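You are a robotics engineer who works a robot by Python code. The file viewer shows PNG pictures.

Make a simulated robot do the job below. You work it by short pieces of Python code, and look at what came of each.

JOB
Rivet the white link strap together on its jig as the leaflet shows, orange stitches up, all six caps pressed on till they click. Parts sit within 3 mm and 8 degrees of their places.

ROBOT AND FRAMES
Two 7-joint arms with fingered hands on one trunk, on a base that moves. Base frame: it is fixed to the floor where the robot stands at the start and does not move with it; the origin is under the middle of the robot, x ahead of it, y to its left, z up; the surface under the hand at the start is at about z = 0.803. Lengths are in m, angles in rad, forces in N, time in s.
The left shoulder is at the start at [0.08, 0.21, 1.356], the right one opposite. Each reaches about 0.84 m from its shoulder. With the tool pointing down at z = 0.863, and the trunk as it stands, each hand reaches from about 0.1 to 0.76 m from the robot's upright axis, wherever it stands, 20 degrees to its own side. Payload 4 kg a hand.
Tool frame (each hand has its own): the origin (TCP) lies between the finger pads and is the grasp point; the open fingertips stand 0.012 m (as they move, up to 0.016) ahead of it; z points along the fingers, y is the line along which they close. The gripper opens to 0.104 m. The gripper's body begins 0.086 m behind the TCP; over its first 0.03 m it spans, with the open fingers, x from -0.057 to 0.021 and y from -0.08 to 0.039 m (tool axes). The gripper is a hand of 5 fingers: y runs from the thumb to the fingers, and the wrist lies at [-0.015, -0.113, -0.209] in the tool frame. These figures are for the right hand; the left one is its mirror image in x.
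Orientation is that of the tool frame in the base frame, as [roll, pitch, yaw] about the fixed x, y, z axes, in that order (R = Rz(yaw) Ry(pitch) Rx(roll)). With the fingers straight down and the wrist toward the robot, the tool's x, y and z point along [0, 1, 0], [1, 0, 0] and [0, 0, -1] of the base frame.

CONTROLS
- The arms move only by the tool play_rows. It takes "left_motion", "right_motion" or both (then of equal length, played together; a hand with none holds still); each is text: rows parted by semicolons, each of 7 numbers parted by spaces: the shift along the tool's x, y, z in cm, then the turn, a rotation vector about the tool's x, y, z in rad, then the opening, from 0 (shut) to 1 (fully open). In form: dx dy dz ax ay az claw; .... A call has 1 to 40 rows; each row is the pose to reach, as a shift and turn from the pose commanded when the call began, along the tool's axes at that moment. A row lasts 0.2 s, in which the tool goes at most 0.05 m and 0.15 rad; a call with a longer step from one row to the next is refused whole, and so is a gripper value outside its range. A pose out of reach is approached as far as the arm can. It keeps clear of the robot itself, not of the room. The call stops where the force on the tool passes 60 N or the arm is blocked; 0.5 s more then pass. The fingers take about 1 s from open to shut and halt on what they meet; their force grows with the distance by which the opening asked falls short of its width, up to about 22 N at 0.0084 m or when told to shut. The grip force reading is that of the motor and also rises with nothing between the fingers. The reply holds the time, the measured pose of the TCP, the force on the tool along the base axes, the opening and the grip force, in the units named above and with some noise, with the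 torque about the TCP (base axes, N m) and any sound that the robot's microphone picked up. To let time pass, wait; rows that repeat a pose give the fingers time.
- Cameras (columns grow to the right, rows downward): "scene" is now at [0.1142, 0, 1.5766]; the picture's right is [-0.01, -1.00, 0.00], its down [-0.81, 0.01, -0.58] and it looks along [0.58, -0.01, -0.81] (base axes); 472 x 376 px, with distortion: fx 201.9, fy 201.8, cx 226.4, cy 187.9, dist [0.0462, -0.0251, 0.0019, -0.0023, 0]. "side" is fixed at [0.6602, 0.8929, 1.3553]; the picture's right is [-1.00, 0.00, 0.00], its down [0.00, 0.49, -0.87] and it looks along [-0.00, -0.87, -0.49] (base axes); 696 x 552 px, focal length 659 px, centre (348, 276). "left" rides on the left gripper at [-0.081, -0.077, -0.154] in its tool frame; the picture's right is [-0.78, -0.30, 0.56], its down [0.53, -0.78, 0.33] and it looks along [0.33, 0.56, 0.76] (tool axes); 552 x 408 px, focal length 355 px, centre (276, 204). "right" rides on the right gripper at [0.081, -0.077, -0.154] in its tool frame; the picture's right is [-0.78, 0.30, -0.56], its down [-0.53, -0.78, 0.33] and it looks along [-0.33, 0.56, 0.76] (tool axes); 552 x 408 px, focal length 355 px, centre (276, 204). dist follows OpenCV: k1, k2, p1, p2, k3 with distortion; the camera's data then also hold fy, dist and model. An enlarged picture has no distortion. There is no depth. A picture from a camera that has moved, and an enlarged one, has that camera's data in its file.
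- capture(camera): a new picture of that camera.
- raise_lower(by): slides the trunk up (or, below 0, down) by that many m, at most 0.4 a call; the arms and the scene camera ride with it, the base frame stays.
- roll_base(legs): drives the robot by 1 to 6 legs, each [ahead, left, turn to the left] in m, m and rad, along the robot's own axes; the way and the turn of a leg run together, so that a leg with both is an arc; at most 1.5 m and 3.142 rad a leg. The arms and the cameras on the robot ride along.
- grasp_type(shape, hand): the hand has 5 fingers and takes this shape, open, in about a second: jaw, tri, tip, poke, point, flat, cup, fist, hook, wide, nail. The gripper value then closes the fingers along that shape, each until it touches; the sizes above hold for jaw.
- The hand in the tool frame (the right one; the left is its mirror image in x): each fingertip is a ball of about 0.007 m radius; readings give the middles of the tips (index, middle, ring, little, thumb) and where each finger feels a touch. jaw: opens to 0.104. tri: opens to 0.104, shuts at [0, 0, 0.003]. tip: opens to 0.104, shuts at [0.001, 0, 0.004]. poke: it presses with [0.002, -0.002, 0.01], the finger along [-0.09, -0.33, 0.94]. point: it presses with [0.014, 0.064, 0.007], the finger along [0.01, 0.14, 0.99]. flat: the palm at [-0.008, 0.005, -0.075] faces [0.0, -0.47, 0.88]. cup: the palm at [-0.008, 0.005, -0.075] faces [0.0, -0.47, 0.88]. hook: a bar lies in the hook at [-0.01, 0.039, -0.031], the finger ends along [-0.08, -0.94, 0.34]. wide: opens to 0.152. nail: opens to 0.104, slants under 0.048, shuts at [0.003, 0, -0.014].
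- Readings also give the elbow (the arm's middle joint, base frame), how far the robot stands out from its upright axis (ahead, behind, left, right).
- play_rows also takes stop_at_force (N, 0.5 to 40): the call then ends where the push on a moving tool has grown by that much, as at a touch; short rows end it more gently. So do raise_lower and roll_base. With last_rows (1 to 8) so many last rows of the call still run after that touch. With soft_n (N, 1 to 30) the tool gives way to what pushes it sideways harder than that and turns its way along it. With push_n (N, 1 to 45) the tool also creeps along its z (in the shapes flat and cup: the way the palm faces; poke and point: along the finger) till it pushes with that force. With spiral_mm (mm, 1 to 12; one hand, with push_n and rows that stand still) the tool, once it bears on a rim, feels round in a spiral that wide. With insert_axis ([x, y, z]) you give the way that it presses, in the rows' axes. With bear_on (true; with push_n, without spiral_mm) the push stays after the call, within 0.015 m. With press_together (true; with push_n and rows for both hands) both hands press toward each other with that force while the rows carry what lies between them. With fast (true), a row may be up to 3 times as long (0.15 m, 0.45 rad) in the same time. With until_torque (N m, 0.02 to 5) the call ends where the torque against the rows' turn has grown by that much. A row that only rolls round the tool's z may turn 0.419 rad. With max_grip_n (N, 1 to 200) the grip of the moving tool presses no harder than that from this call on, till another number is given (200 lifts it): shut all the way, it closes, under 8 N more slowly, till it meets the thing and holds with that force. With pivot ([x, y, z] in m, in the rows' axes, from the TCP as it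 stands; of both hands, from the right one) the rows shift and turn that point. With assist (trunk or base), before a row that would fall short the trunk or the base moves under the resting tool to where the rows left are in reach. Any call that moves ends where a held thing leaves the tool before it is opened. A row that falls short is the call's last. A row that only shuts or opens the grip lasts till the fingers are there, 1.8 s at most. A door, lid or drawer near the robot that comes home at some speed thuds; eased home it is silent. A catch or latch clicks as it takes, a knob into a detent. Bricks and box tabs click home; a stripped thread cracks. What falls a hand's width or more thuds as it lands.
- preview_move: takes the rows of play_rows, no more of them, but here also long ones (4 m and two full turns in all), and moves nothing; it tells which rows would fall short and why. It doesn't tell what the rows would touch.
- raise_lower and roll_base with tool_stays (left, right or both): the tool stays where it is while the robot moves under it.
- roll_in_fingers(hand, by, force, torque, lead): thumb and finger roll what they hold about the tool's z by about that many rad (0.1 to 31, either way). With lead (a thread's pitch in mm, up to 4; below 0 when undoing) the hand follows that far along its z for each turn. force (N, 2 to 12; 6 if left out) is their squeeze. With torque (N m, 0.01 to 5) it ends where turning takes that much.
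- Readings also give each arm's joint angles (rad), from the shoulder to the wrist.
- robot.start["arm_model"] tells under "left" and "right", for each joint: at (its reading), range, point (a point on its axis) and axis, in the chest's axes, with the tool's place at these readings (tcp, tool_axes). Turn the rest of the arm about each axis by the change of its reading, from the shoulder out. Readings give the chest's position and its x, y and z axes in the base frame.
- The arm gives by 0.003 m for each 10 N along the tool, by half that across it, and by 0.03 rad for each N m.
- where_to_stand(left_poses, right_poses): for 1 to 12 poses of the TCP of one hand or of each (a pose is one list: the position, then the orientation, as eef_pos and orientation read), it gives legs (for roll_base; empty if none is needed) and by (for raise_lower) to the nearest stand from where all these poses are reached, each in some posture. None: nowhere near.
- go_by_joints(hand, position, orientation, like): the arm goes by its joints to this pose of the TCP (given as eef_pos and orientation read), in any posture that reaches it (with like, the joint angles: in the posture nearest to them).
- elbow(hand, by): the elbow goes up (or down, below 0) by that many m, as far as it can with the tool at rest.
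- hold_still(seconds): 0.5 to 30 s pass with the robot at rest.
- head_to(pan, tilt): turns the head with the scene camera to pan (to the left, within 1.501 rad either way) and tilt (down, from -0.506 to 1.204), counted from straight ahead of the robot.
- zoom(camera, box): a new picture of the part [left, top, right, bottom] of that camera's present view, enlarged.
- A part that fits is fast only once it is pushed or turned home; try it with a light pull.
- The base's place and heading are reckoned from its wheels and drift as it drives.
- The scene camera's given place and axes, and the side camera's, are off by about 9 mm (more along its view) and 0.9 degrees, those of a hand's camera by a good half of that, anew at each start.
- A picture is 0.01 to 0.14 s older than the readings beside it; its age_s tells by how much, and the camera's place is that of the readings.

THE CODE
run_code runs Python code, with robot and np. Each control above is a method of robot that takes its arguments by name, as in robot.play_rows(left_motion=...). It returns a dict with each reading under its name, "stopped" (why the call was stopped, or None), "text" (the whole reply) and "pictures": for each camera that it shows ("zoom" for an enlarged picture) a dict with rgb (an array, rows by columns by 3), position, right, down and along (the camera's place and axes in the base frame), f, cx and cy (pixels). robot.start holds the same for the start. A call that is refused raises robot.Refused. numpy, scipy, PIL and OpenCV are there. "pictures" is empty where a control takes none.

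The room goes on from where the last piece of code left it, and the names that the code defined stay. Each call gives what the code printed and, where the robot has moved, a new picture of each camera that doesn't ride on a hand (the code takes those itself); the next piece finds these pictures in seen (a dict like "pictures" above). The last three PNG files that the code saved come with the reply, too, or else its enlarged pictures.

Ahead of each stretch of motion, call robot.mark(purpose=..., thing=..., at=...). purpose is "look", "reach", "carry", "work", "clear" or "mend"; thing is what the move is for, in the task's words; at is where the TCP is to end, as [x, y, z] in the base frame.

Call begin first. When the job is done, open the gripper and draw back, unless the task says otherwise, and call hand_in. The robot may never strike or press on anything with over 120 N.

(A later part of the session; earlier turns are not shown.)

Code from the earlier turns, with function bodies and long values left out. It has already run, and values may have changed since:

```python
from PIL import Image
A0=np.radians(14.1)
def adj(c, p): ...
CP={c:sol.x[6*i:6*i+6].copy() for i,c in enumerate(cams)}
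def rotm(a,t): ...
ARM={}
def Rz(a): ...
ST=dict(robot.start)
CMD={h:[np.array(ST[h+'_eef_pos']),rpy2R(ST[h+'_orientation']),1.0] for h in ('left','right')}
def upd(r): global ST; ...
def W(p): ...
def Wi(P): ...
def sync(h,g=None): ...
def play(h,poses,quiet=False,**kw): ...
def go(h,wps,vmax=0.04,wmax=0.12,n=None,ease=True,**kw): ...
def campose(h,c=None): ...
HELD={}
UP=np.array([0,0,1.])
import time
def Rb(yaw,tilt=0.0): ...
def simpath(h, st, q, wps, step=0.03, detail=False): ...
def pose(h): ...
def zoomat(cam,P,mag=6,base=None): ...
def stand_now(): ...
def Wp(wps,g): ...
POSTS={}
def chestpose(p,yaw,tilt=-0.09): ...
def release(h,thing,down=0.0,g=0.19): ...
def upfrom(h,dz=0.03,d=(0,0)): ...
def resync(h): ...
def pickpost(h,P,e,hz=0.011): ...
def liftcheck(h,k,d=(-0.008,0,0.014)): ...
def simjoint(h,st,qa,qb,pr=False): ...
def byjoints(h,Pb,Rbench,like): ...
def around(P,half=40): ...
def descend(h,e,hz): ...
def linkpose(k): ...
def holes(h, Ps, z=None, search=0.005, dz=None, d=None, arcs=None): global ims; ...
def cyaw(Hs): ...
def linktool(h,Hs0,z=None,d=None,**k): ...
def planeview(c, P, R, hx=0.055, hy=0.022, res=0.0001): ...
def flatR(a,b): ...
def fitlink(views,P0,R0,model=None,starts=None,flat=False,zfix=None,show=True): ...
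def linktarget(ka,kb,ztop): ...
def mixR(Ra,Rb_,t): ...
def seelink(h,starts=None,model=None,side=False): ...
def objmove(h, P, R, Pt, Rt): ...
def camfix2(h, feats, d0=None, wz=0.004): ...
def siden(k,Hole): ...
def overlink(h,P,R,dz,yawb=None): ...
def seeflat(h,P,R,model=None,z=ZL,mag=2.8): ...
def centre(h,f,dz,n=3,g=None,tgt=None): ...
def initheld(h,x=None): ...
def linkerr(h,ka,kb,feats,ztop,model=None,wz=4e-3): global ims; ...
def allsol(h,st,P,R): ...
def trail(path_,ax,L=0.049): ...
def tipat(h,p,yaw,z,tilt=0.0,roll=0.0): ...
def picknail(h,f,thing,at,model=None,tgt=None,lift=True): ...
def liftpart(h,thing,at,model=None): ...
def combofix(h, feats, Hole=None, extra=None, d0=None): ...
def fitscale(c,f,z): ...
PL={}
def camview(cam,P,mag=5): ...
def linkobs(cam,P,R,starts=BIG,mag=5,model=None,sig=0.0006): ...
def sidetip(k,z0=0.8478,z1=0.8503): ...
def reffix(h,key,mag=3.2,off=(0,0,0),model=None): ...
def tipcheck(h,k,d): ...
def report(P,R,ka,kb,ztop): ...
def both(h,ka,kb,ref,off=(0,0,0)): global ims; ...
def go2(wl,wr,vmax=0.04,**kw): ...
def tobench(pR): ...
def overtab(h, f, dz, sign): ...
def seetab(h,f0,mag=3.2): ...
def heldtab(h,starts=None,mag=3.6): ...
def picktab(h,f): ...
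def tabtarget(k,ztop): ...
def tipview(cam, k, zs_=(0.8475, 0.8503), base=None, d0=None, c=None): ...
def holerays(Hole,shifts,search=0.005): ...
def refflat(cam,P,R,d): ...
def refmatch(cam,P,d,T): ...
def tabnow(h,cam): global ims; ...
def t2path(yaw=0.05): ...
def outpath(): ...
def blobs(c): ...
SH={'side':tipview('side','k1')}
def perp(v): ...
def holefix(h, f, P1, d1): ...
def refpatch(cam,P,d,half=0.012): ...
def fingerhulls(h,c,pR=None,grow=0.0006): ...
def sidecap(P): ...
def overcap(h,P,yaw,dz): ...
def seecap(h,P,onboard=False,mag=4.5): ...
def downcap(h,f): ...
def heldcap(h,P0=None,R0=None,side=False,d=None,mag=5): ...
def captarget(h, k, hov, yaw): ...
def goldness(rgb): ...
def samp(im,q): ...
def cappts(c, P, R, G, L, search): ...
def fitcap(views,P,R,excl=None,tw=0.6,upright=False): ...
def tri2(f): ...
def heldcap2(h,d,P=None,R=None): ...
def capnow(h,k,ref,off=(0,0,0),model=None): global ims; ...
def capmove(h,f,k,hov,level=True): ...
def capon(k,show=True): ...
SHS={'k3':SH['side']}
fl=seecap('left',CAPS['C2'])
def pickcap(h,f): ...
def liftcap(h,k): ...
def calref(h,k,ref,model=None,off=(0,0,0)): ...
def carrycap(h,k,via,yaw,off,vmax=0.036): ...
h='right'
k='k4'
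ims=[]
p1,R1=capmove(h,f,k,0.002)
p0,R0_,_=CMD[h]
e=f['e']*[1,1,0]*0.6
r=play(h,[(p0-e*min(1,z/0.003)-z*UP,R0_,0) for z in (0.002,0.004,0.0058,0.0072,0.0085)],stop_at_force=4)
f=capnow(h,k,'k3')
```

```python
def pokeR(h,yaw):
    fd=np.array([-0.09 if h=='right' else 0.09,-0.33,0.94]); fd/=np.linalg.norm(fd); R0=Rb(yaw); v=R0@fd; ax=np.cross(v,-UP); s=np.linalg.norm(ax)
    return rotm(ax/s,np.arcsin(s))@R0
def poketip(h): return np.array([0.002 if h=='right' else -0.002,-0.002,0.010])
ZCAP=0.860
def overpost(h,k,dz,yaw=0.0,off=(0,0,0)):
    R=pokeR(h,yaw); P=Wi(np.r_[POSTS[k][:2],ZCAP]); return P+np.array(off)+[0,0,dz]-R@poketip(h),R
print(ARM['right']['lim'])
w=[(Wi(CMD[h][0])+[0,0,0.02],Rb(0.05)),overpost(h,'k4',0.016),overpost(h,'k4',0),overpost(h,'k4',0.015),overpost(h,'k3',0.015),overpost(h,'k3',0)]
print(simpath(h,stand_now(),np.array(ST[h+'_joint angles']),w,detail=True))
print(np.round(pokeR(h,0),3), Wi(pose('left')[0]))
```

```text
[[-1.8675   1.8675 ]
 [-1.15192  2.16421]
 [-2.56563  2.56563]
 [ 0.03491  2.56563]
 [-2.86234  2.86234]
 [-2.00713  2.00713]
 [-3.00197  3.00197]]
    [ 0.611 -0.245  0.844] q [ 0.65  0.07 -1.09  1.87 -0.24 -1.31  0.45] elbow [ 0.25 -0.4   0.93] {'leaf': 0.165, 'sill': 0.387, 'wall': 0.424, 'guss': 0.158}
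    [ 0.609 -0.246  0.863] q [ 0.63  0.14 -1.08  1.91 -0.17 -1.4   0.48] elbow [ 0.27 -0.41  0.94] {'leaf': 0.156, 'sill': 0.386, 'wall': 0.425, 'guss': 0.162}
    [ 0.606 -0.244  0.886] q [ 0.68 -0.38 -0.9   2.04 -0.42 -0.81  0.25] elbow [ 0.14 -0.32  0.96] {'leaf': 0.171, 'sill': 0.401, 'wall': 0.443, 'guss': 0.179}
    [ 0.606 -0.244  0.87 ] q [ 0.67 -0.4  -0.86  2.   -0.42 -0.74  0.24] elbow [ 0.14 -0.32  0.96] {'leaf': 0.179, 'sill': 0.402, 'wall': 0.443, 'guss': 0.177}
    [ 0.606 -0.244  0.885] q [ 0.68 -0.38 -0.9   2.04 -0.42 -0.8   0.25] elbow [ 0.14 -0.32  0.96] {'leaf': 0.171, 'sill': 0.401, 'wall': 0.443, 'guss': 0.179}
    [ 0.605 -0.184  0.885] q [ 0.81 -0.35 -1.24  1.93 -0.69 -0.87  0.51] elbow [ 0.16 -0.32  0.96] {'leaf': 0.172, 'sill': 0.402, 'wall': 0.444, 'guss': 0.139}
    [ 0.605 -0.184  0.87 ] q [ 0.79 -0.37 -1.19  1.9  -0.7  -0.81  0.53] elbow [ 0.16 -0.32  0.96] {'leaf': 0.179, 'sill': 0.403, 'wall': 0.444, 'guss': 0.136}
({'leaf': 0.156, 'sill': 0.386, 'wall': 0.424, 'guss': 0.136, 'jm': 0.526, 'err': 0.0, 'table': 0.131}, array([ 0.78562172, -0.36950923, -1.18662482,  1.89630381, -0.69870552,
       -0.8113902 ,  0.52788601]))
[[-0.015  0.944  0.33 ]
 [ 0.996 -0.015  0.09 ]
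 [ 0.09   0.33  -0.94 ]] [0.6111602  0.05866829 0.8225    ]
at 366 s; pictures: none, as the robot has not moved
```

```python
h='right'
pp,Rp=overpost(h,'k4',0.018)
robot.mark(purpose='clear',thing='cap',at=list(W(pp)))
p0,R0_,_=CMD[h]
play(h,[(p0,R0_,0.26)],quiet=True)
go(h,[(p0+0.016*UP,R0_,0.26),(W(pp),Rz(A0)@Rp,0.26)],vmax=0.03)
ims=[]; capon('k4'); capon('k3'); 
Image.fromarray(np.hstack(ims)).save('a.png')
```

```text
right t 369.1 bench [ 0.6095 -0.2447  0.8889] rot [ 0.09  -0.335  0.002] err [ 3.6 -0.2  1. ] gap 0.0269 gf 0.1 F [-0.2, -0.1, 0.6] stop None
   q [0.646, -0.344, -0.892, 2.044, -0.429, -0.838, 0.286] tips [0.002, 0.0211, -0.0134] [0.0023, -0.0221, -0.0143] chest z 1.2343
    ["right joints allow a turn about the tool's z of: [0.349, -5.236]"]
   k4 cap n 0.38, bottom over the link 1.67 mm tilt [-0.004 -0.018] med 0.06
   k3 cap n 1.32, bottom over the link 1.06 mm tilt [ 0.006 -0.024] med 0.08
at 369 s; pictures: scene, side, a.png
```

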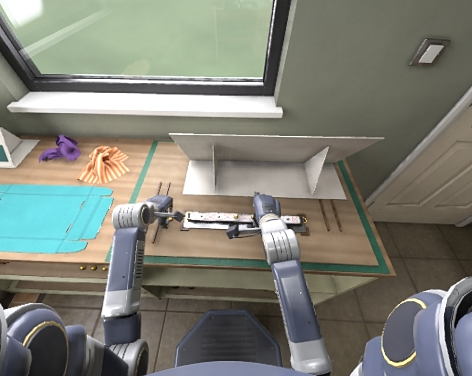

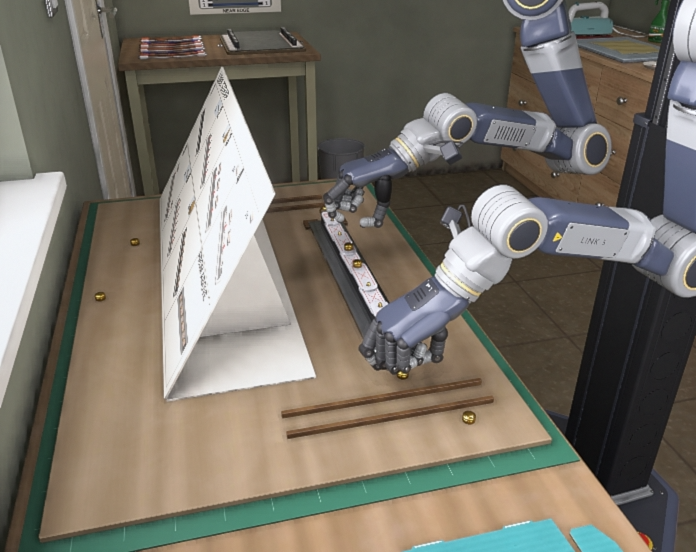

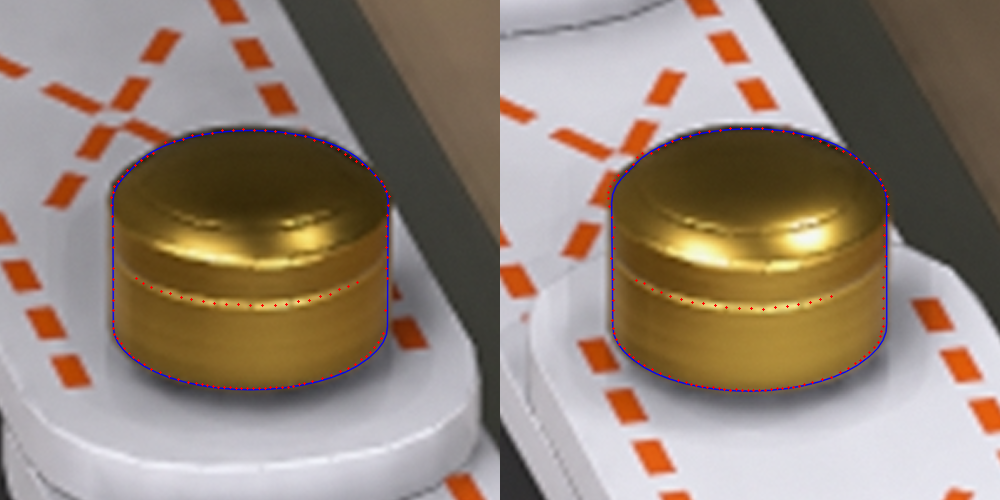

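```python
robot.mark(purpose='reach',thing='cap',at=list(W(overpost(h,'k4',0)[0])))
r=upd(robot.grasp_type(shape='poke',hand='right')); print(r['text'])
CMD[h][2]=1.0
ims=[]
P=np.r_[POSTS['k4'][:2],ZCAP+0.012]
a=zoomat('right',P,3); b=zoomat('side',P,7)
Image.fromarray(a['rgb']).save('a.png'); Image.fromarray(b['rgb']).save('b.png')
```

```text
time_s: 370.7
left_eef_pos: [0.628, 0.2036, 0.8235]
left_orientation: [3.141, 0.003, 1.773]
left_wrist_force: [-0.2, 0.1, 0.0]
left_wrist_torque: [0.01, -0.03, 0.03]
left_finger_gap: 0.0271
left_gripper_force: 0.0
left_shape: nail
left_fingertips: [[-0.003, 0.0206, -0.0134], [0.0092, -0.0034, -0.0473], [0.0251, -0.0072, -0.055], [0.0365, -0.008, -0.0615], [-0.0017, -0.022, -0.0142]]
left_joint angles: [0.25, 0.028, -0.187, 1.81, 0.091, -1.196, -0.131]
left_elbow: [0.2425, 0.1012, 0.9352]
right_eef_pos: [0.6878, -0.0934, 0.8885]
right_orientation: [2.807, -0.088, 1.794]
right_wrist_force: [-0.5, -1.1, -0.2]
right_wrist_torque: [0.0, 0.0, -0.03]
right_finger_gap: 0.0
right_gripper_force: 0.1
right_shape: poke
right_fingertips: [[0.0014, 0.0074, 0.0052], [-0.0086, -0.0044, -0.0454], [-0.0254, -0.0072, -0.0499], [-0.0382, -0.0089, -0.0565], [0.0115, 0.0002, -0.0394]]
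right_joint angles: [0.646, -0.344, -0.892, 2.042, -0.429, -0.84, 0.288]
right_elbow: [0.2562, -0.2726, 0.9562]
trunk travel left (down, up): [-0.61, 0.23]
robot x, y, heading: [0.2327, -0.1181, 0.271]
stands out: [0.528, 0.27, 0.289, 0.3]
chest position: [0.2351, -0.1184, 1.2343]
chest axes: [[0.9633, 0.2684, -0.0013], [-0.2684, 0.9633, -0.0003], [0.0012, 0.0007, 1.0]]
head pan, tilt: [-0.01, 0.944]
at 371 s; pictures: scene, side, a.png, b.png
```

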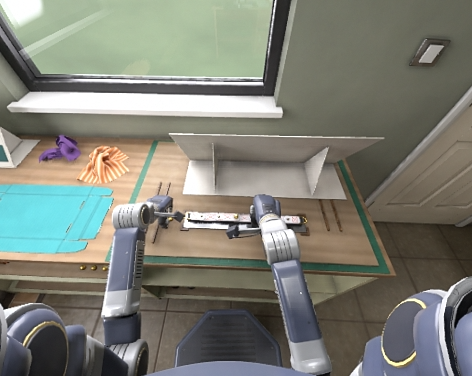

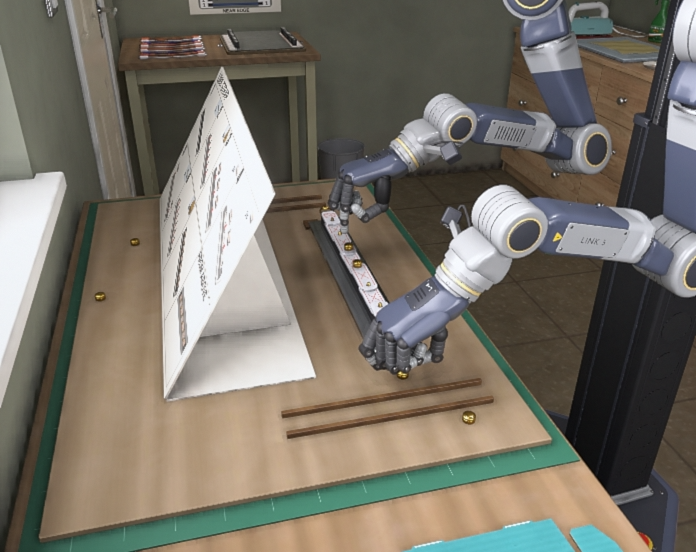

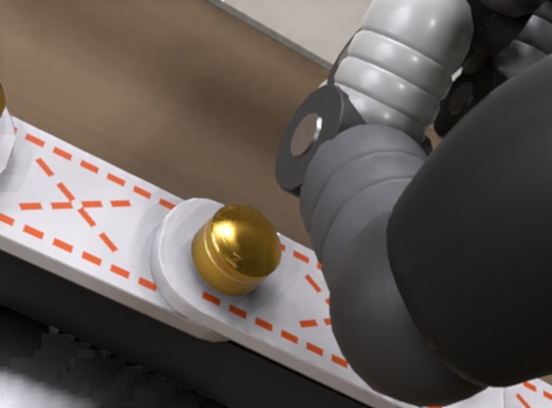

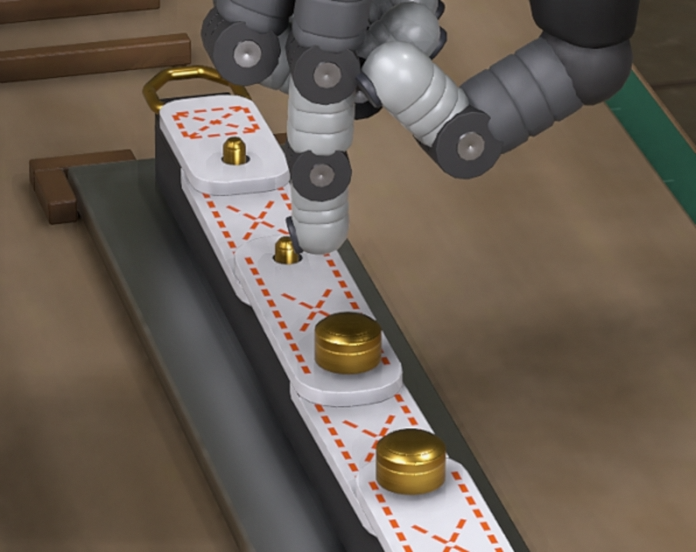

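```python
r=robot.capture(camera='right'); print({k:v for k,v in r.items() if k not in('pictures',)})
```

```text
{'stopped': None, 'text': 'taken', 'taken': ''}
at 371 s; pictures: none, as the robot has not moved
```

```python
def capvsfinger(h,k,zb=0.8498,show='a.png'):
    p_,R_=campose(h); P=np.r_[POSTS[k][:2],zb]; a=adj(zoomat(h,P+0.005*UP,4.5),CP[h]); g=fitcap([a],P,np.eye(3),upright=True); g=fitcap([a],g['Ps'][0],np.eye(3),upright=True)
    v=g['Ps'][0]-a['position']; X=a['position']+v*(zb-a['position'][2])/v[2]; tip=p_+R_@np.array(ST[h+'_fingertips'][0])-0.007*UP
    e=X+0.0105*UP-tip; print('   cap top - fingertip',np.round(Rz(-A0)@e*1000,2),'med %.2f'%g['med'],g['n'],'cap-POST',np.round(Rz(-A0)@(X-P)*1000,1)); Image.fromarray(g['im']).save(show); return e
e=capvsfinger('right','k4')
```

```text
cap top - fingertip [ -7.92  -0.7  -17.92] med 0.11 [111] cap-POST [ 1.7 -2.1  0. ]
at 371 s; pictures: a.png
```

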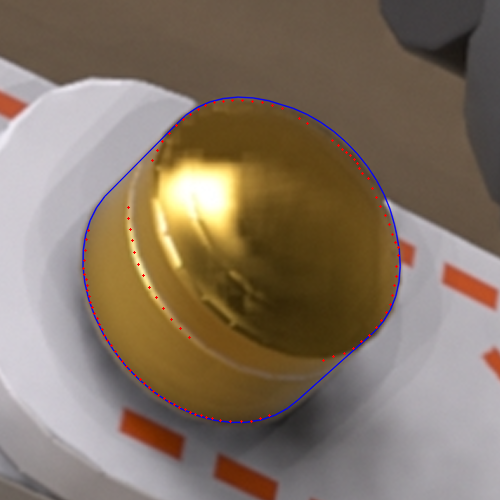

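```python
p0,R0_,g=CMD[h]; e2=e*[1,1,0]
play(h,[(p0+e2*t+UP*z,R0_,1.0) for t,z in ((0.5,-0.003),(0.95,-0.008),(1,-0.012),(1,-0.0135))]); time.sleep(0.3)
e=capvsfinger('right','k4'); P=np.r_[POSTS['k4'][:2],ZCAP+0.005]; Image.fromarray(zoomat('side',P,10)['rgb']).save('b.png')
```

```text
right t 372.0 bench [ 0.5995 -0.2447  0.8739] rot [ 0.09  -0.332  0.003] err [ 1.4  0.  -0.5] gap 0.0 gf 0.1 F [0.5, 0.6, -0.1] stop None
   q [0.616, -0.403, -0.827, 2.028, -0.428, -0.761, 0.26] tips [0.0021, 0.0013, 0.0034] [0.0072, -0.0032, -0.0408] chest z 1.2343
    ["right joints allow a turn about the tool's z of: [0.0, -5.411]"]
   cap top - fingertip [ 6.87  0.08 -4.07] med 0.06 [77] cap-POST [ 1.2 -2.2  0. ]
at 372 s; pictures: scene, side, a.png, b.png
```

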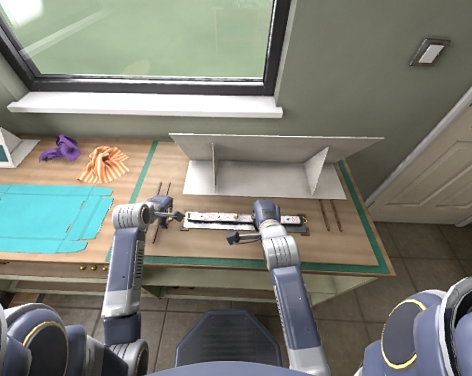

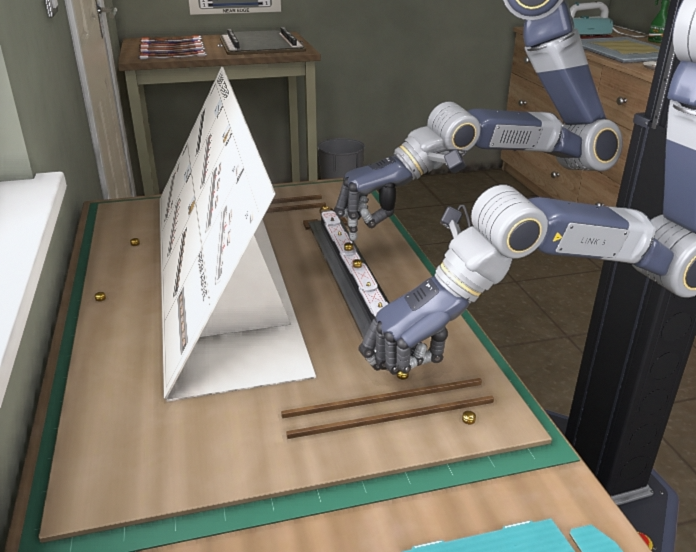

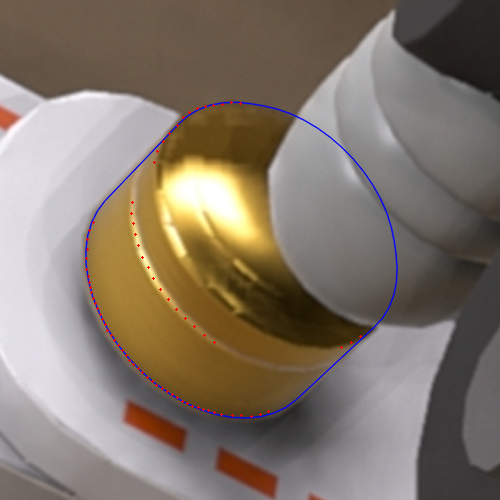

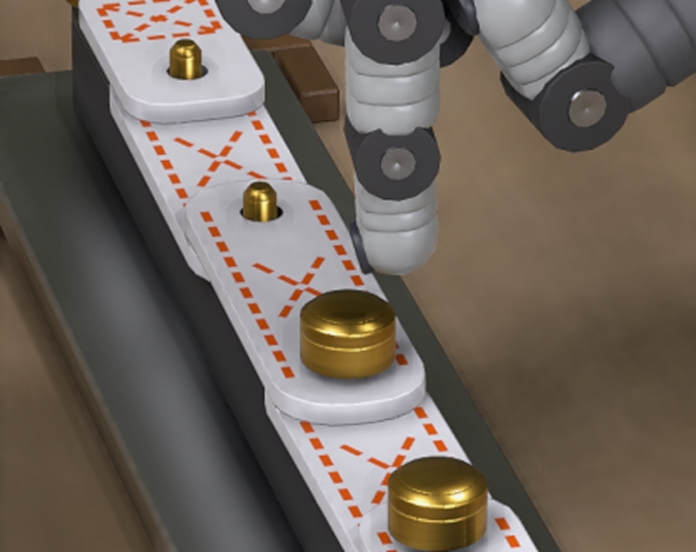

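```python
p0,R0_,g=CMD[h]; e2=e*[1,1,0]*1.03
play(h,[(p0+e2*t+UP*z,R0_,1.0) for t,z in ((0.55,-0.0004),(1,-0.0012),(1,-0.002))]); time.sleep(0.3)
e=capvsfinger('right','k4'); P=np.r_[POSTS['k4'][:2],ZCAP+0.005]; Image.fromarray(zoomat('side',P,10)['rgb']).save('b.png')
```

```text
right t 373.1 bench [ 0.6083 -0.2439  0.872 ] rot [ 0.09  -0.332  0.001] err [ 2.9  1.1 -0.4] gap 0.0 gf 0.0 F [-0.6, 0.1, 0.6] stop None
   q [0.63, -0.372, -0.845, 2.005, -0.422, -0.771, 0.276] tips [0.0021, 0.0013, 0.0034] [0.0072, -0.0032, -0.0408] chest z 1.2343
    ["right joints allow a turn about the tool's z of: [0.0, -5.236]"]
   cap top - fingertip [ 0.4  -0.56 -2.86] med 0.05 [90] cap-POST [ 2.1 -1.2  0. ]
at 373 s; pictures: scene, side, a.png, b.png
```

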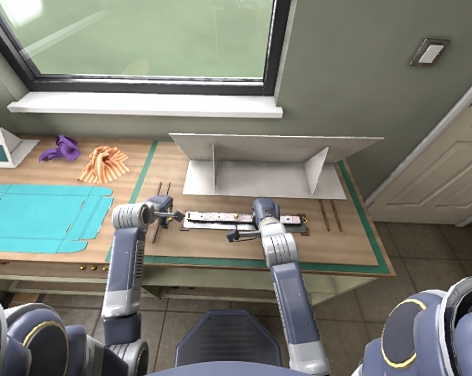

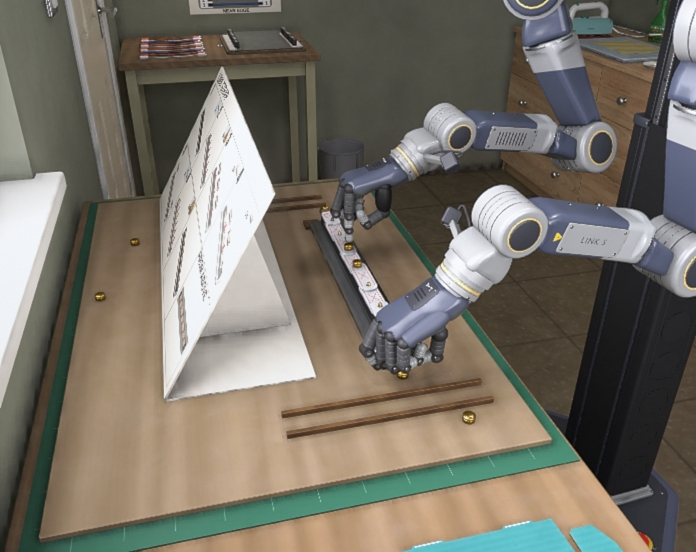

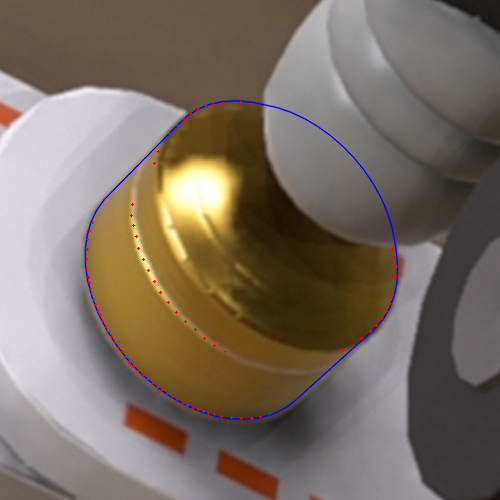

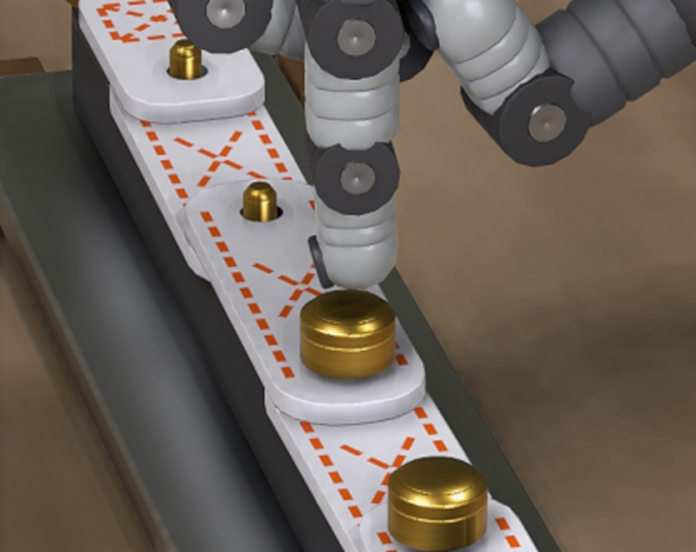

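```python
robot.mark(purpose='work',thing='cap',at=list(CMD[h][0]-0.005*UP))
p0,R0_,g=CMD[h]; e2=Rz(A0)@np.array([0.0006,-0.0003,0])
r=play(h,[(p0+e2,R0_,1.0)]*8,push_n=15); print(r['text'])
ims=[]; capon('k4'); P=np.r_[POSTS['k4'][:2],ZCAP+0.005]; Image.fromarray(zoomat('side',P,10)['rgb']).save('b.png'); Image.fromarray(ims[0]).save('a.png')
```

```text
right t 375.0 bench [ 0.6085 -0.2443  0.8653] rot [ 0.095 -0.348  0.003] err [0. 0. 0.] gap 0.0 gf 0.1 F [-0.6, 0.4, 15.1] stop None
   q [0.62, -0.382, -0.815, 1.981, -0.415, -0.716, 0.271] tips [0.0016, 0.0001, 0.0025] [0.0072, -0.0032, -0.0408] chest z 1.2344
    ['right_touch: [[0.001, 0.0023, 0.0093], -, -, -, -]', "right joints allow a turn about the tool's z of: [0.0, -5.236]", 'heard: snap']
time_s: 375.0
left_eef_pos: [0.6277, 0.2044, 0.823]
left_orientation: [3.139, 0.003, 1.773]
left_wrist_force: [0.8, -0.2, 0.9]
left_mean force: [-0.01, 0.18, 0.07]
left_wrist_torque: [-0.01, 0.01, 0.0]
left_finger_gap: 0.0271
left_gripper_force: 0.0
left_shape: nail
left_fingertips: [[-0.003, 0.0206, -0.0134], [0.0092, -0.0034, -0.0473], [0.0251, -0.0072, -0.055], [0.0365, -0.008, -0.0615], [-0.0017, -0.022, -0.0142]]
left_joint angles: [0.25, 0.03, -0.187, 1.808, 0.091, -1.196, -0.131]
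left_elbow: [0.2425, 0.1012, 0.9352]
right_eef_pos: [0.6867, -0.0933, 0.8653]
right_orientation: [2.792, -0.093, 1.797]
right_wrist_force: [-0.6, 0.4, 15.1]
right_mean force: [-0.89, -0.13, 13.23]
right_wrist_torque: [0.03, -0.06, 0.0]
right_finger_gap: 0.0
right_gripper_force: 0.1
right_shape: poke
right_fingertips: [[0.0016, 0.0001, 0.0025], [-0.0086, -0.0045, -0.0471], [-0.0251, -0.0072, -0.0553], [-0.0368, -0.0089, -0.0623], [0.0072, -0.0032, -0.0408]]
right_touch: [[0.001, 0.0023, 0.0093], -, -, -, -]
right_joint angles: [0.62, -0.382, -0.815, 1.981, -0.415, -0.716, 0.271]
right_elbow: [0.2443, -0.2705, 0.961]
right joints allow a turn about the tool's z of: [0.0, -5.236]
trunk travel left (down, up): [-0.61, 0.23]
robot x, y, heading: [0.2327, -0.1181, 0.271]
stands out: [0.527, 0.27, 0.289, 0.299]
chest position: [0.2335, -0.1176, 1.2344]
chest axes: [[0.9633, 0.2684, -0.0002], [-0.2684, 0.9633, -0.0007], [0.0, 0.0007, 1.0]]
head pan, tilt: [-0.01, 0.944]
heard: snap
   k4 cap n 0.80, bottom over the link 0.61 mm tilt [0.017 0.041] med 0.06
at 375 s; pictures: scene, side, b.png, a.png
```

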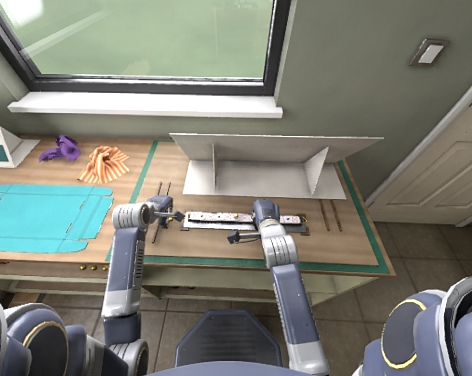

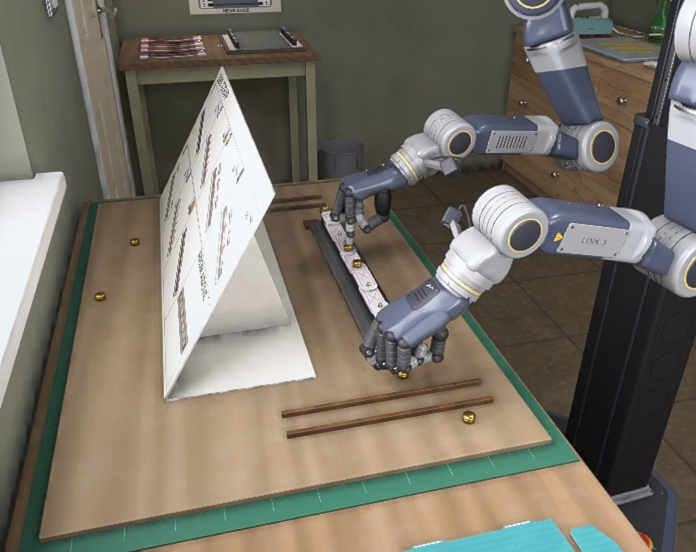

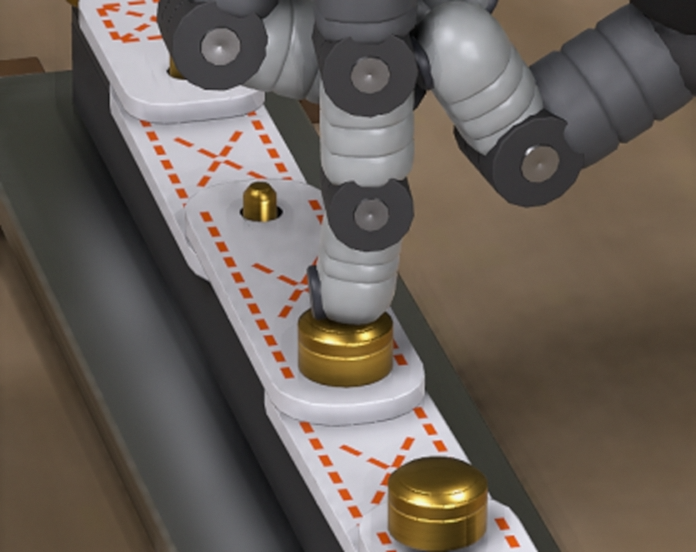

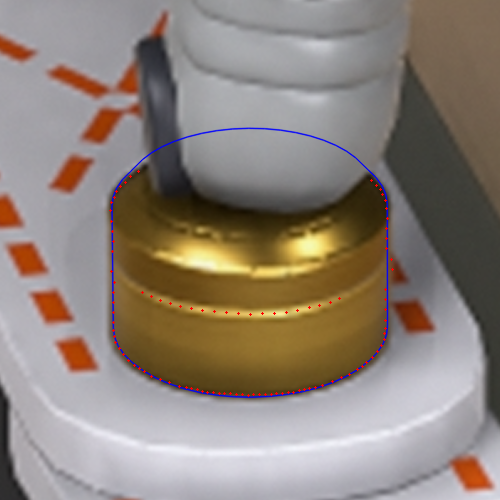

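```python
SNAP={'k4':True}
def nextpoke(h,k0,k1,off=(0,0,0),up=0.018,end=0.011):
    p0,R0_,g=CMD[h]; d=np.r_[POSTS[k1][:2]-POSTS[k0][:2],0]+Rz(A0)@np.array(off); R1=Rz(A0)@pokeR(h,0.0)
    robot.mark(purpose='reach',thing='cap',at=list(p0+d))
    go(h,[(p0+(up-0.005)*UP+d*0.03,R1,1.0),(p0+up*UP+d*0.5,R1,1.0),(p0+end*UP+d,R1,1.0)],vmax=0.022); time.sleep(0.3)
nextpoke('right','k4','k3',off=(0.0005,0,0))
e=capvsfinger('right','k3'); P=np.r_[POSTS['k3'][:2],ZCAP+0.005]; Image.fromarray(zoomat('side',P,10)['rgb']).save('b.png'); ims=[]; capon('k4'); Image.fromarray(ims[0]).save('c.png')
```

```text
right t 376.4 bench [ 0.6106 -0.1854  0.8688] rot [ 0.086 -0.326 -0.006] err [ 2.8 -0.6 -7.5] gap 0.0 gf 0.1 F [-0.1, 0.1, 1.4] stop None
   q [0.747, -0.297, -1.197, 1.892, -0.689, -0.873, 0.593] tips [0.0016, 0.0001, 0.0025] [0.0072, -0.0032, -0.0408] chest z 1.2345
    ['right_touch: [[0.0022, 0.0014, 0.011], -, -, -, -]', "right joints allow a turn about the tool's z of: [2.094, -5.061]"]
   cap top - fingertip [1.27 1.85 0.58] med 0.06 [82] cap-POST [3.5 0.  0. ]
   k4 cap n 0.62, bottom over the link -0.21 mm tilt [-0.002 -0.029] med 0.05
at 376 s; pictures: scene, side, a.png, b.png, c.png
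```

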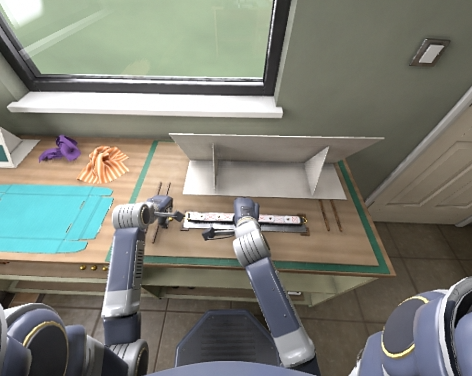

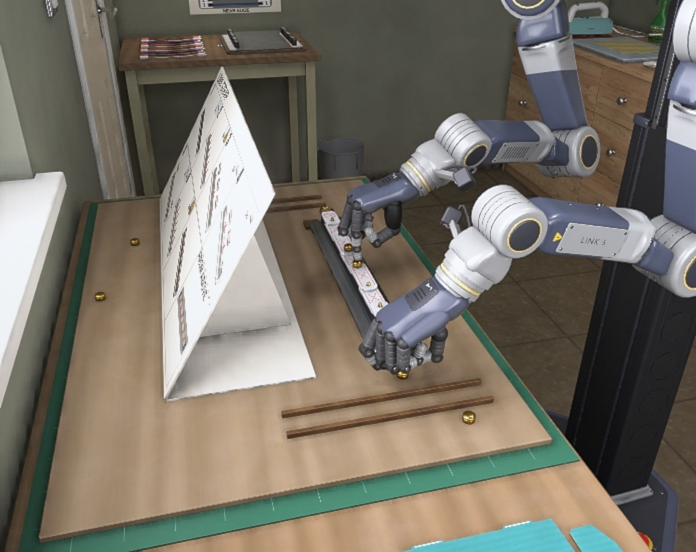

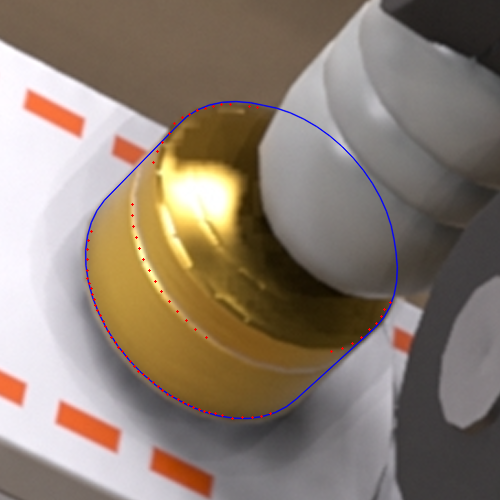

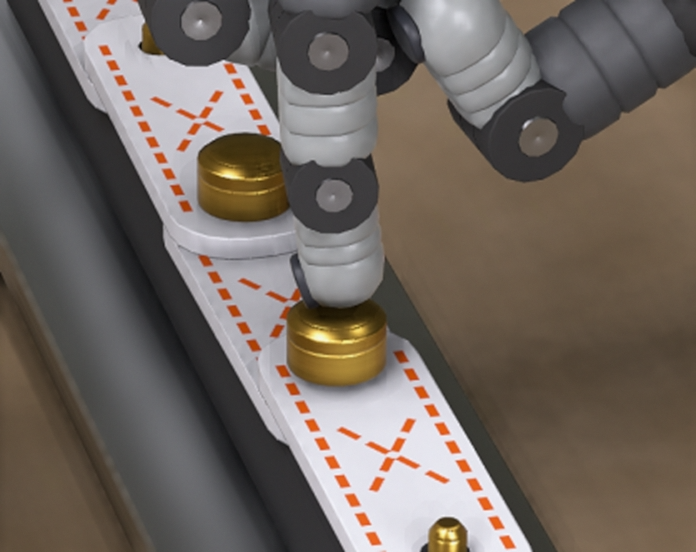

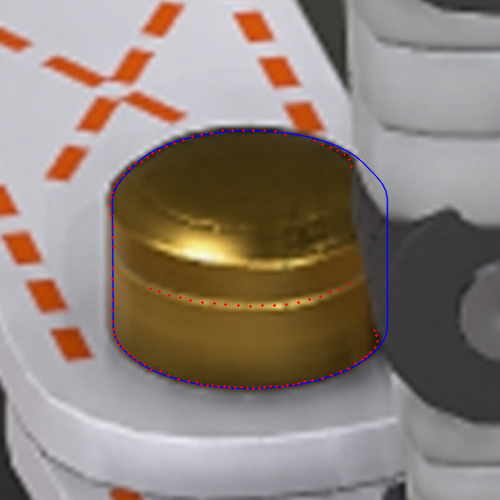

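```python
robot.mark(purpose='work',thing='cap',at=list(pose(h)[0]-0.003*UP))
p0,R0_,g=CMD[h]; e2=Rz(A0)@np.array([0.0007,0.0007,0])
r=play(h,[(p0+e2,R0_,1.0)]*7,push_n=15); SNAP['k3']='snap' in r['text']
ims=[]; capon('k3'); P=np.r_[POSTS['k3'][:2],ZCAP+0.005]; Image.fromarray(zoomat('side',P,10)['rgb']).save('b.png')
```

```text
right t 378.3 bench [ 0.6086 -0.1845  0.8671] rot [ 0.094 -0.34  -0.006] err [0. 0. 0.] gap 0.0 gf 0.1 F [-1.4, -1.3, 13.6] stop None
   q [0.733, -0.307, -1.169, 1.88, -0.698, -0.834, 0.6] tips [0.0016, 0.0001, 0.0025] [0.0072, -0.0032, -0.0408] chest z 1.2355
    ['right_touch: [[0.0016, 0.0021, 0.01], -, -, -, -]', "right joints allow a turn about the tool's z of: [2.094, -5.061]", 'heard: snap']
   k3 cap n 1.40, bottom over the link -0.44 mm tilt [0.023 0.042] med 0.06
at 378 s; pictures: scene, side, b.png
```

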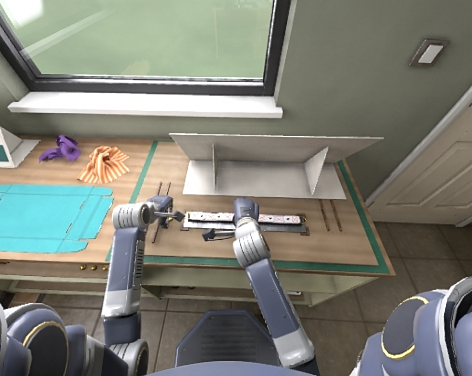

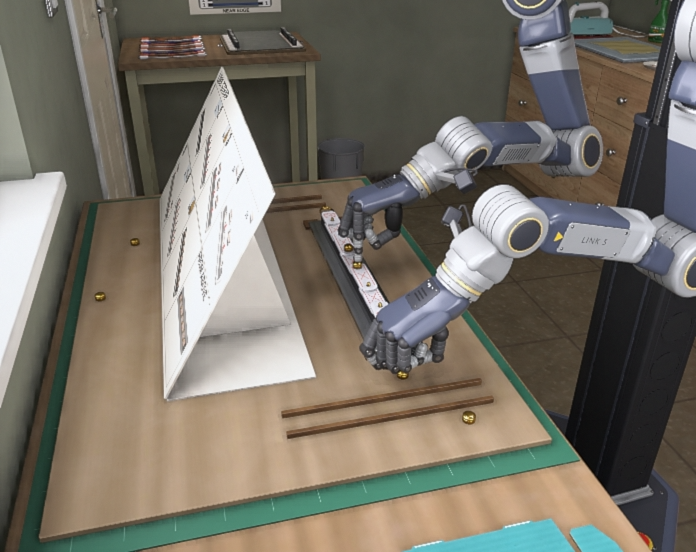

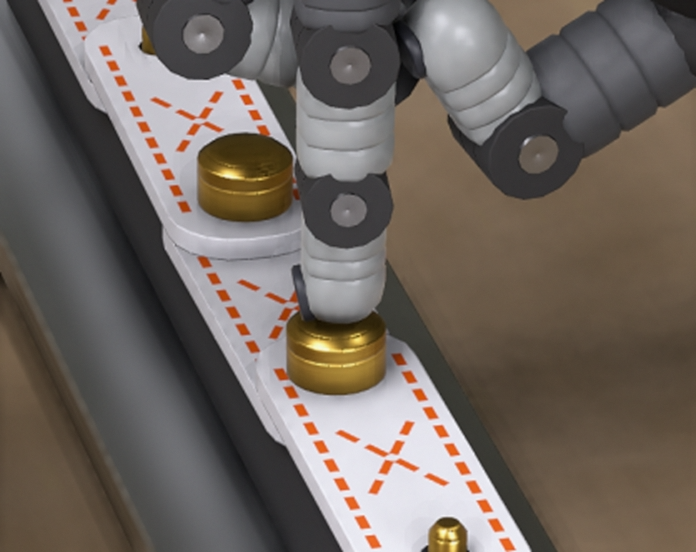

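```python
print(stand_now(), chestpose((0.39,-0.30,0.955),0.4,-0.2))
```

```text
[ 0.15417653 -0.17704963  0.06514816 -0.1208    ] (array([ 0.65579745, -0.30030901,  0.955     ]), array([[-0.65277332,  0.74245266,  0.15050261],
       [ 0.75755329,  0.63976131,  0.12968604],
       [ 0.        ,  0.19866933, -0.98006658]]))
at 378 s; pictures: none, as the robot has not moved
```

```python
h='right'
pk,Rk=chestpose((0.39,-0.30,0.955),0.4,-0.2)
p0,R0_,_=CMD[h]
w=[(Wi(p0)+[-0.002,-0.002,0.03],Rz(-A0)@R0_),tobench((pk,Rk))]
print(simpath(h,stand_now(),np.array(ST[h+'_joint angles']),w))
robot.mark(purpose='clear',thing='cap',at=list(pk))
go(h,Wp(w,1.0),vmax=0.04); sync(h)
ims=[]; capon('k3'); capon('k4'); Image.fromarray(np.hstack(ims)).save('b.png')
h='left'; fl=seecap(h,fl['P']); Image.fromarray(fl['im']).save('a.png')
```

```text
({'leaf': 0.143, 'sill': 0.401, 'wall': 0.443, 'guss': 0.138, 'jm': 0.297, 'err': 0.0, 'table': 0.143}, array([ 1.18341736,  0.12709355, -0.45527708,  2.1254544 ,  0.80258359,
       -1.7104644 , -0.77792832]))
right t 381.6 bench [ 0.5662 -0.448   0.9493] rot [ 0.044 -0.18   0.461] err [ 2.5  3.8 -5.7] gap 0.0 gf 0.1 F [-1.2, -0.7, -1.0] stop None
   q [1.047, 0.108, -0.319, 2.129, 0.773, -1.723, -0.792] tips [0.0028, 0.0002, 0.003] [0.0072, -0.0032, -0.0408] chest z 1.2345
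    ["right joints allow a turn about the tool's z of: [1.745, -3.491]"]
   k3 cap n 0.93, bottom over the link -0.78 mm tilt [-0.    -0.034] med 0.05
   k4 cap n 0.67, bottom over the link -0.22 mm tilt [-0.004 -0.033] med 0.06
   cap [0.6099 0.0559 0.8116] dz 0.3 in tool [-3.19 -1.01 10.96] med 0.13
at 382 s; pictures: scene, side, b.png, a.png
```

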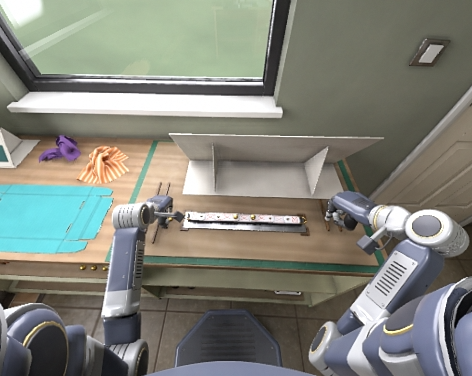

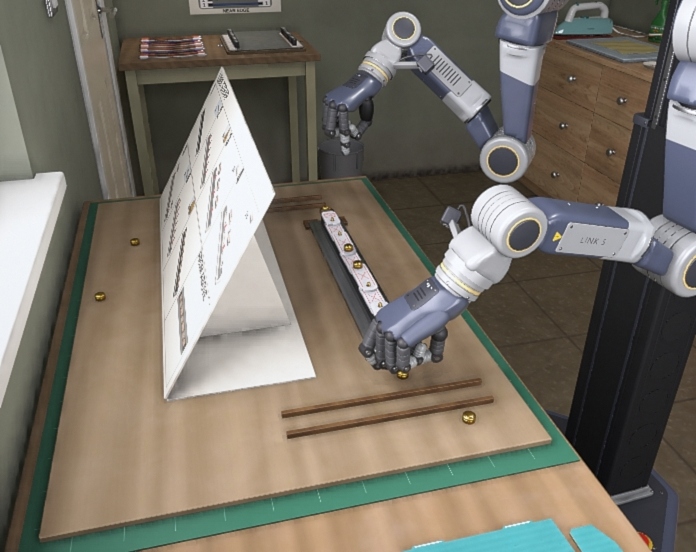

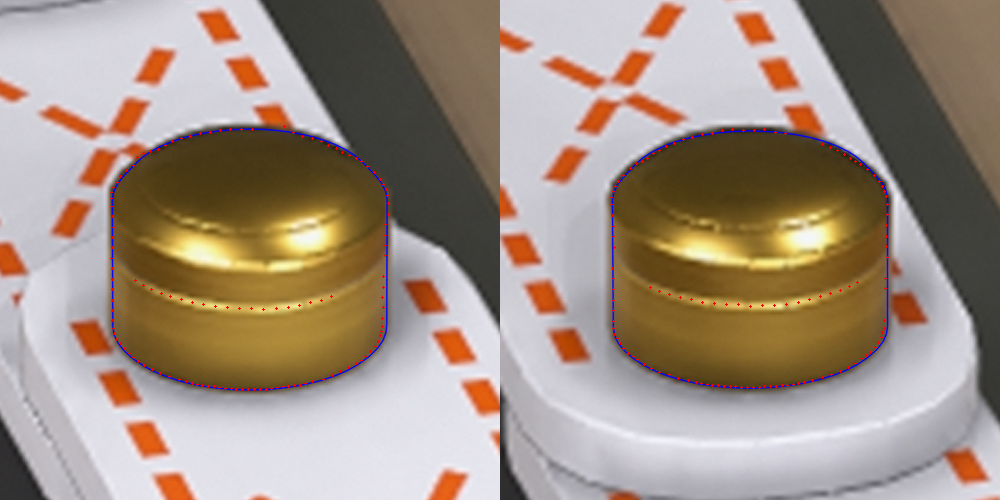

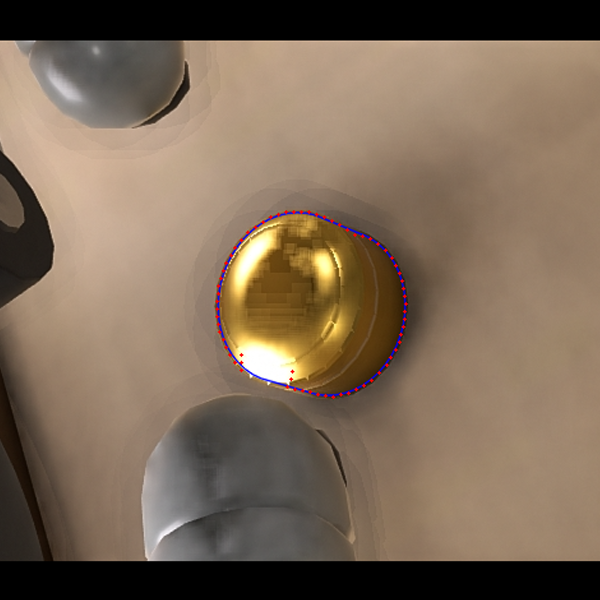

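```python
h='left'; k='k2'; SH['side']=SHS[k]
resync(h)
robot.mark(purpose='reach',thing='cap',at=list(fl['P']+[0,0,-0.007]))
fl=pickcap(h,fl)
f=liftcap(h,k)
```

```text
left t 382.7 bench [0.6121 0.0562 0.8078] rot [-0.001 -0.001 -0.004] err [ 1.5 -1.4 -0.1] gap 0.0271 gf 0.1 F [0.2, 0.0, 0.4] stop None
   q [0.246, 0.012, -0.188, 1.775, 0.087, -1.143, -0.133] tips [-0.003, 0.0206, -0.0134] [-0.0017, -0.022, -0.0142] chest z 1.2345
    ["left joints allow a turn about the tool's z of: [3.491, -3.491]"]
   cap [0.6094 0.0548 0.8116] dz 0.5 in tool [-2.26 -2.18 -4.35] med 0.08
left t 383.9 bench [0.6107 0.0566 0.8055] rot [-0.003 -0.005 -0.002] err [0. 0. 0.] gap 0.0272 gf 0.0 F [0.9, 1.2, 2.1] stop None
   q [0.248, 0.005, -0.185, 1.77, 0.091, -1.129, -0.14] tips [-0.0015, 0.0205, -0.0137] [-0.0017, -0.022, -0.0142] chest z 1.2345
    ['left_touch: [[-0.006, 0.0168, -0.0072], -, -, -, -]', "left joints allow a turn about the tool's z of: [3.491, -3.316]"]
   cap [0.6104 0.0544 0.8116] dz 0.6 in tool [-2.71 -0.27 -6.72] med 0.13
left t 386.1 bench [0.6103 0.0559 0.8039] rot [-0.004 -0.003 -0.005] err [0. 0. 0.] gap 0.0109 gf 4.8 F [0.0, -0.8, 3.5] stop None
   q [0.248, 0.003, -0.187, 1.768, 0.089, -1.127, -0.14] tips [-0.0028, 0.0115, -0.0138] [-0.0031, -0.0144, -0.0145] chest z 1.2345
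    ['left_touch: [[-0.0034, 0.0093, -0.0105], -, -, -, [-0.0021, -0.0091, -0.015]]', "left joints allow a turn about the tool's z of: [3.491, -3.316]"]
left t 387.4 bench [0.6111 0.0573 0.8337] rot [-0.002  0.001 -0.003] err [0.4 1.5 1.8] gap 0.011 gf 3.3 F [-0.5, -0.3, -1.0] stop None
   q [0.243, 0.035, -0.187, 1.838, 0.086, -1.229, -0.12] tips [-0.0035, 0.0125, -0.0146] [-0.0026, -0.0152, -0.0151] chest z 1.2345
    ['left_touch: [[-0.0018, 0.0073, -0.0138], -, -, -, [-0.0015, -0.0094, -0.0153]]', "left joints allow a turn about the tool's z of: [3.491, -3.491]"]
   in tool [-2.13 -1.26 -7.39] tilt [-0.107  0.   ] [104] 0.08
at 387 s; pictures: scene, side, a.png
```

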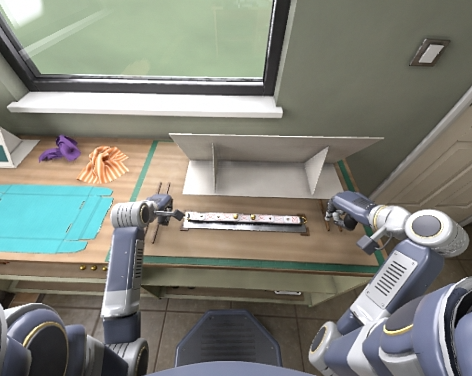

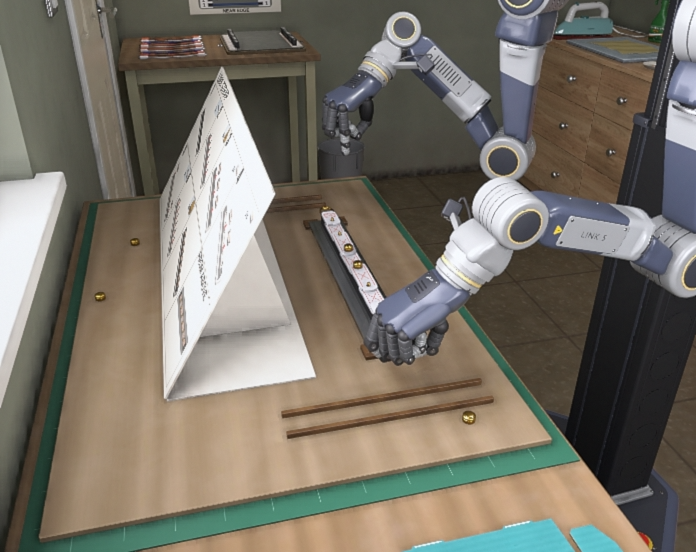

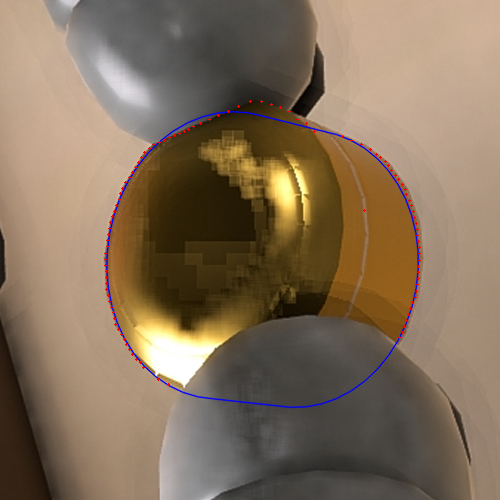

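```python
p_,R_=campose(h); P=p_+R_@HELD[h][0]
Image.fromarray(zoomat(h,P+0.005*UP,6)['rgb']).save('a.png'); Image.fromarray(zoomat('side',P+0.005*UP,10)['rgb']).save('b.png'); Image.fromarray(zoomat('scene',P+0.005*UP,10)['rgb']).save('c.png')
```

```text
at 387 s; pictures: a.png, b.png, c.png
```

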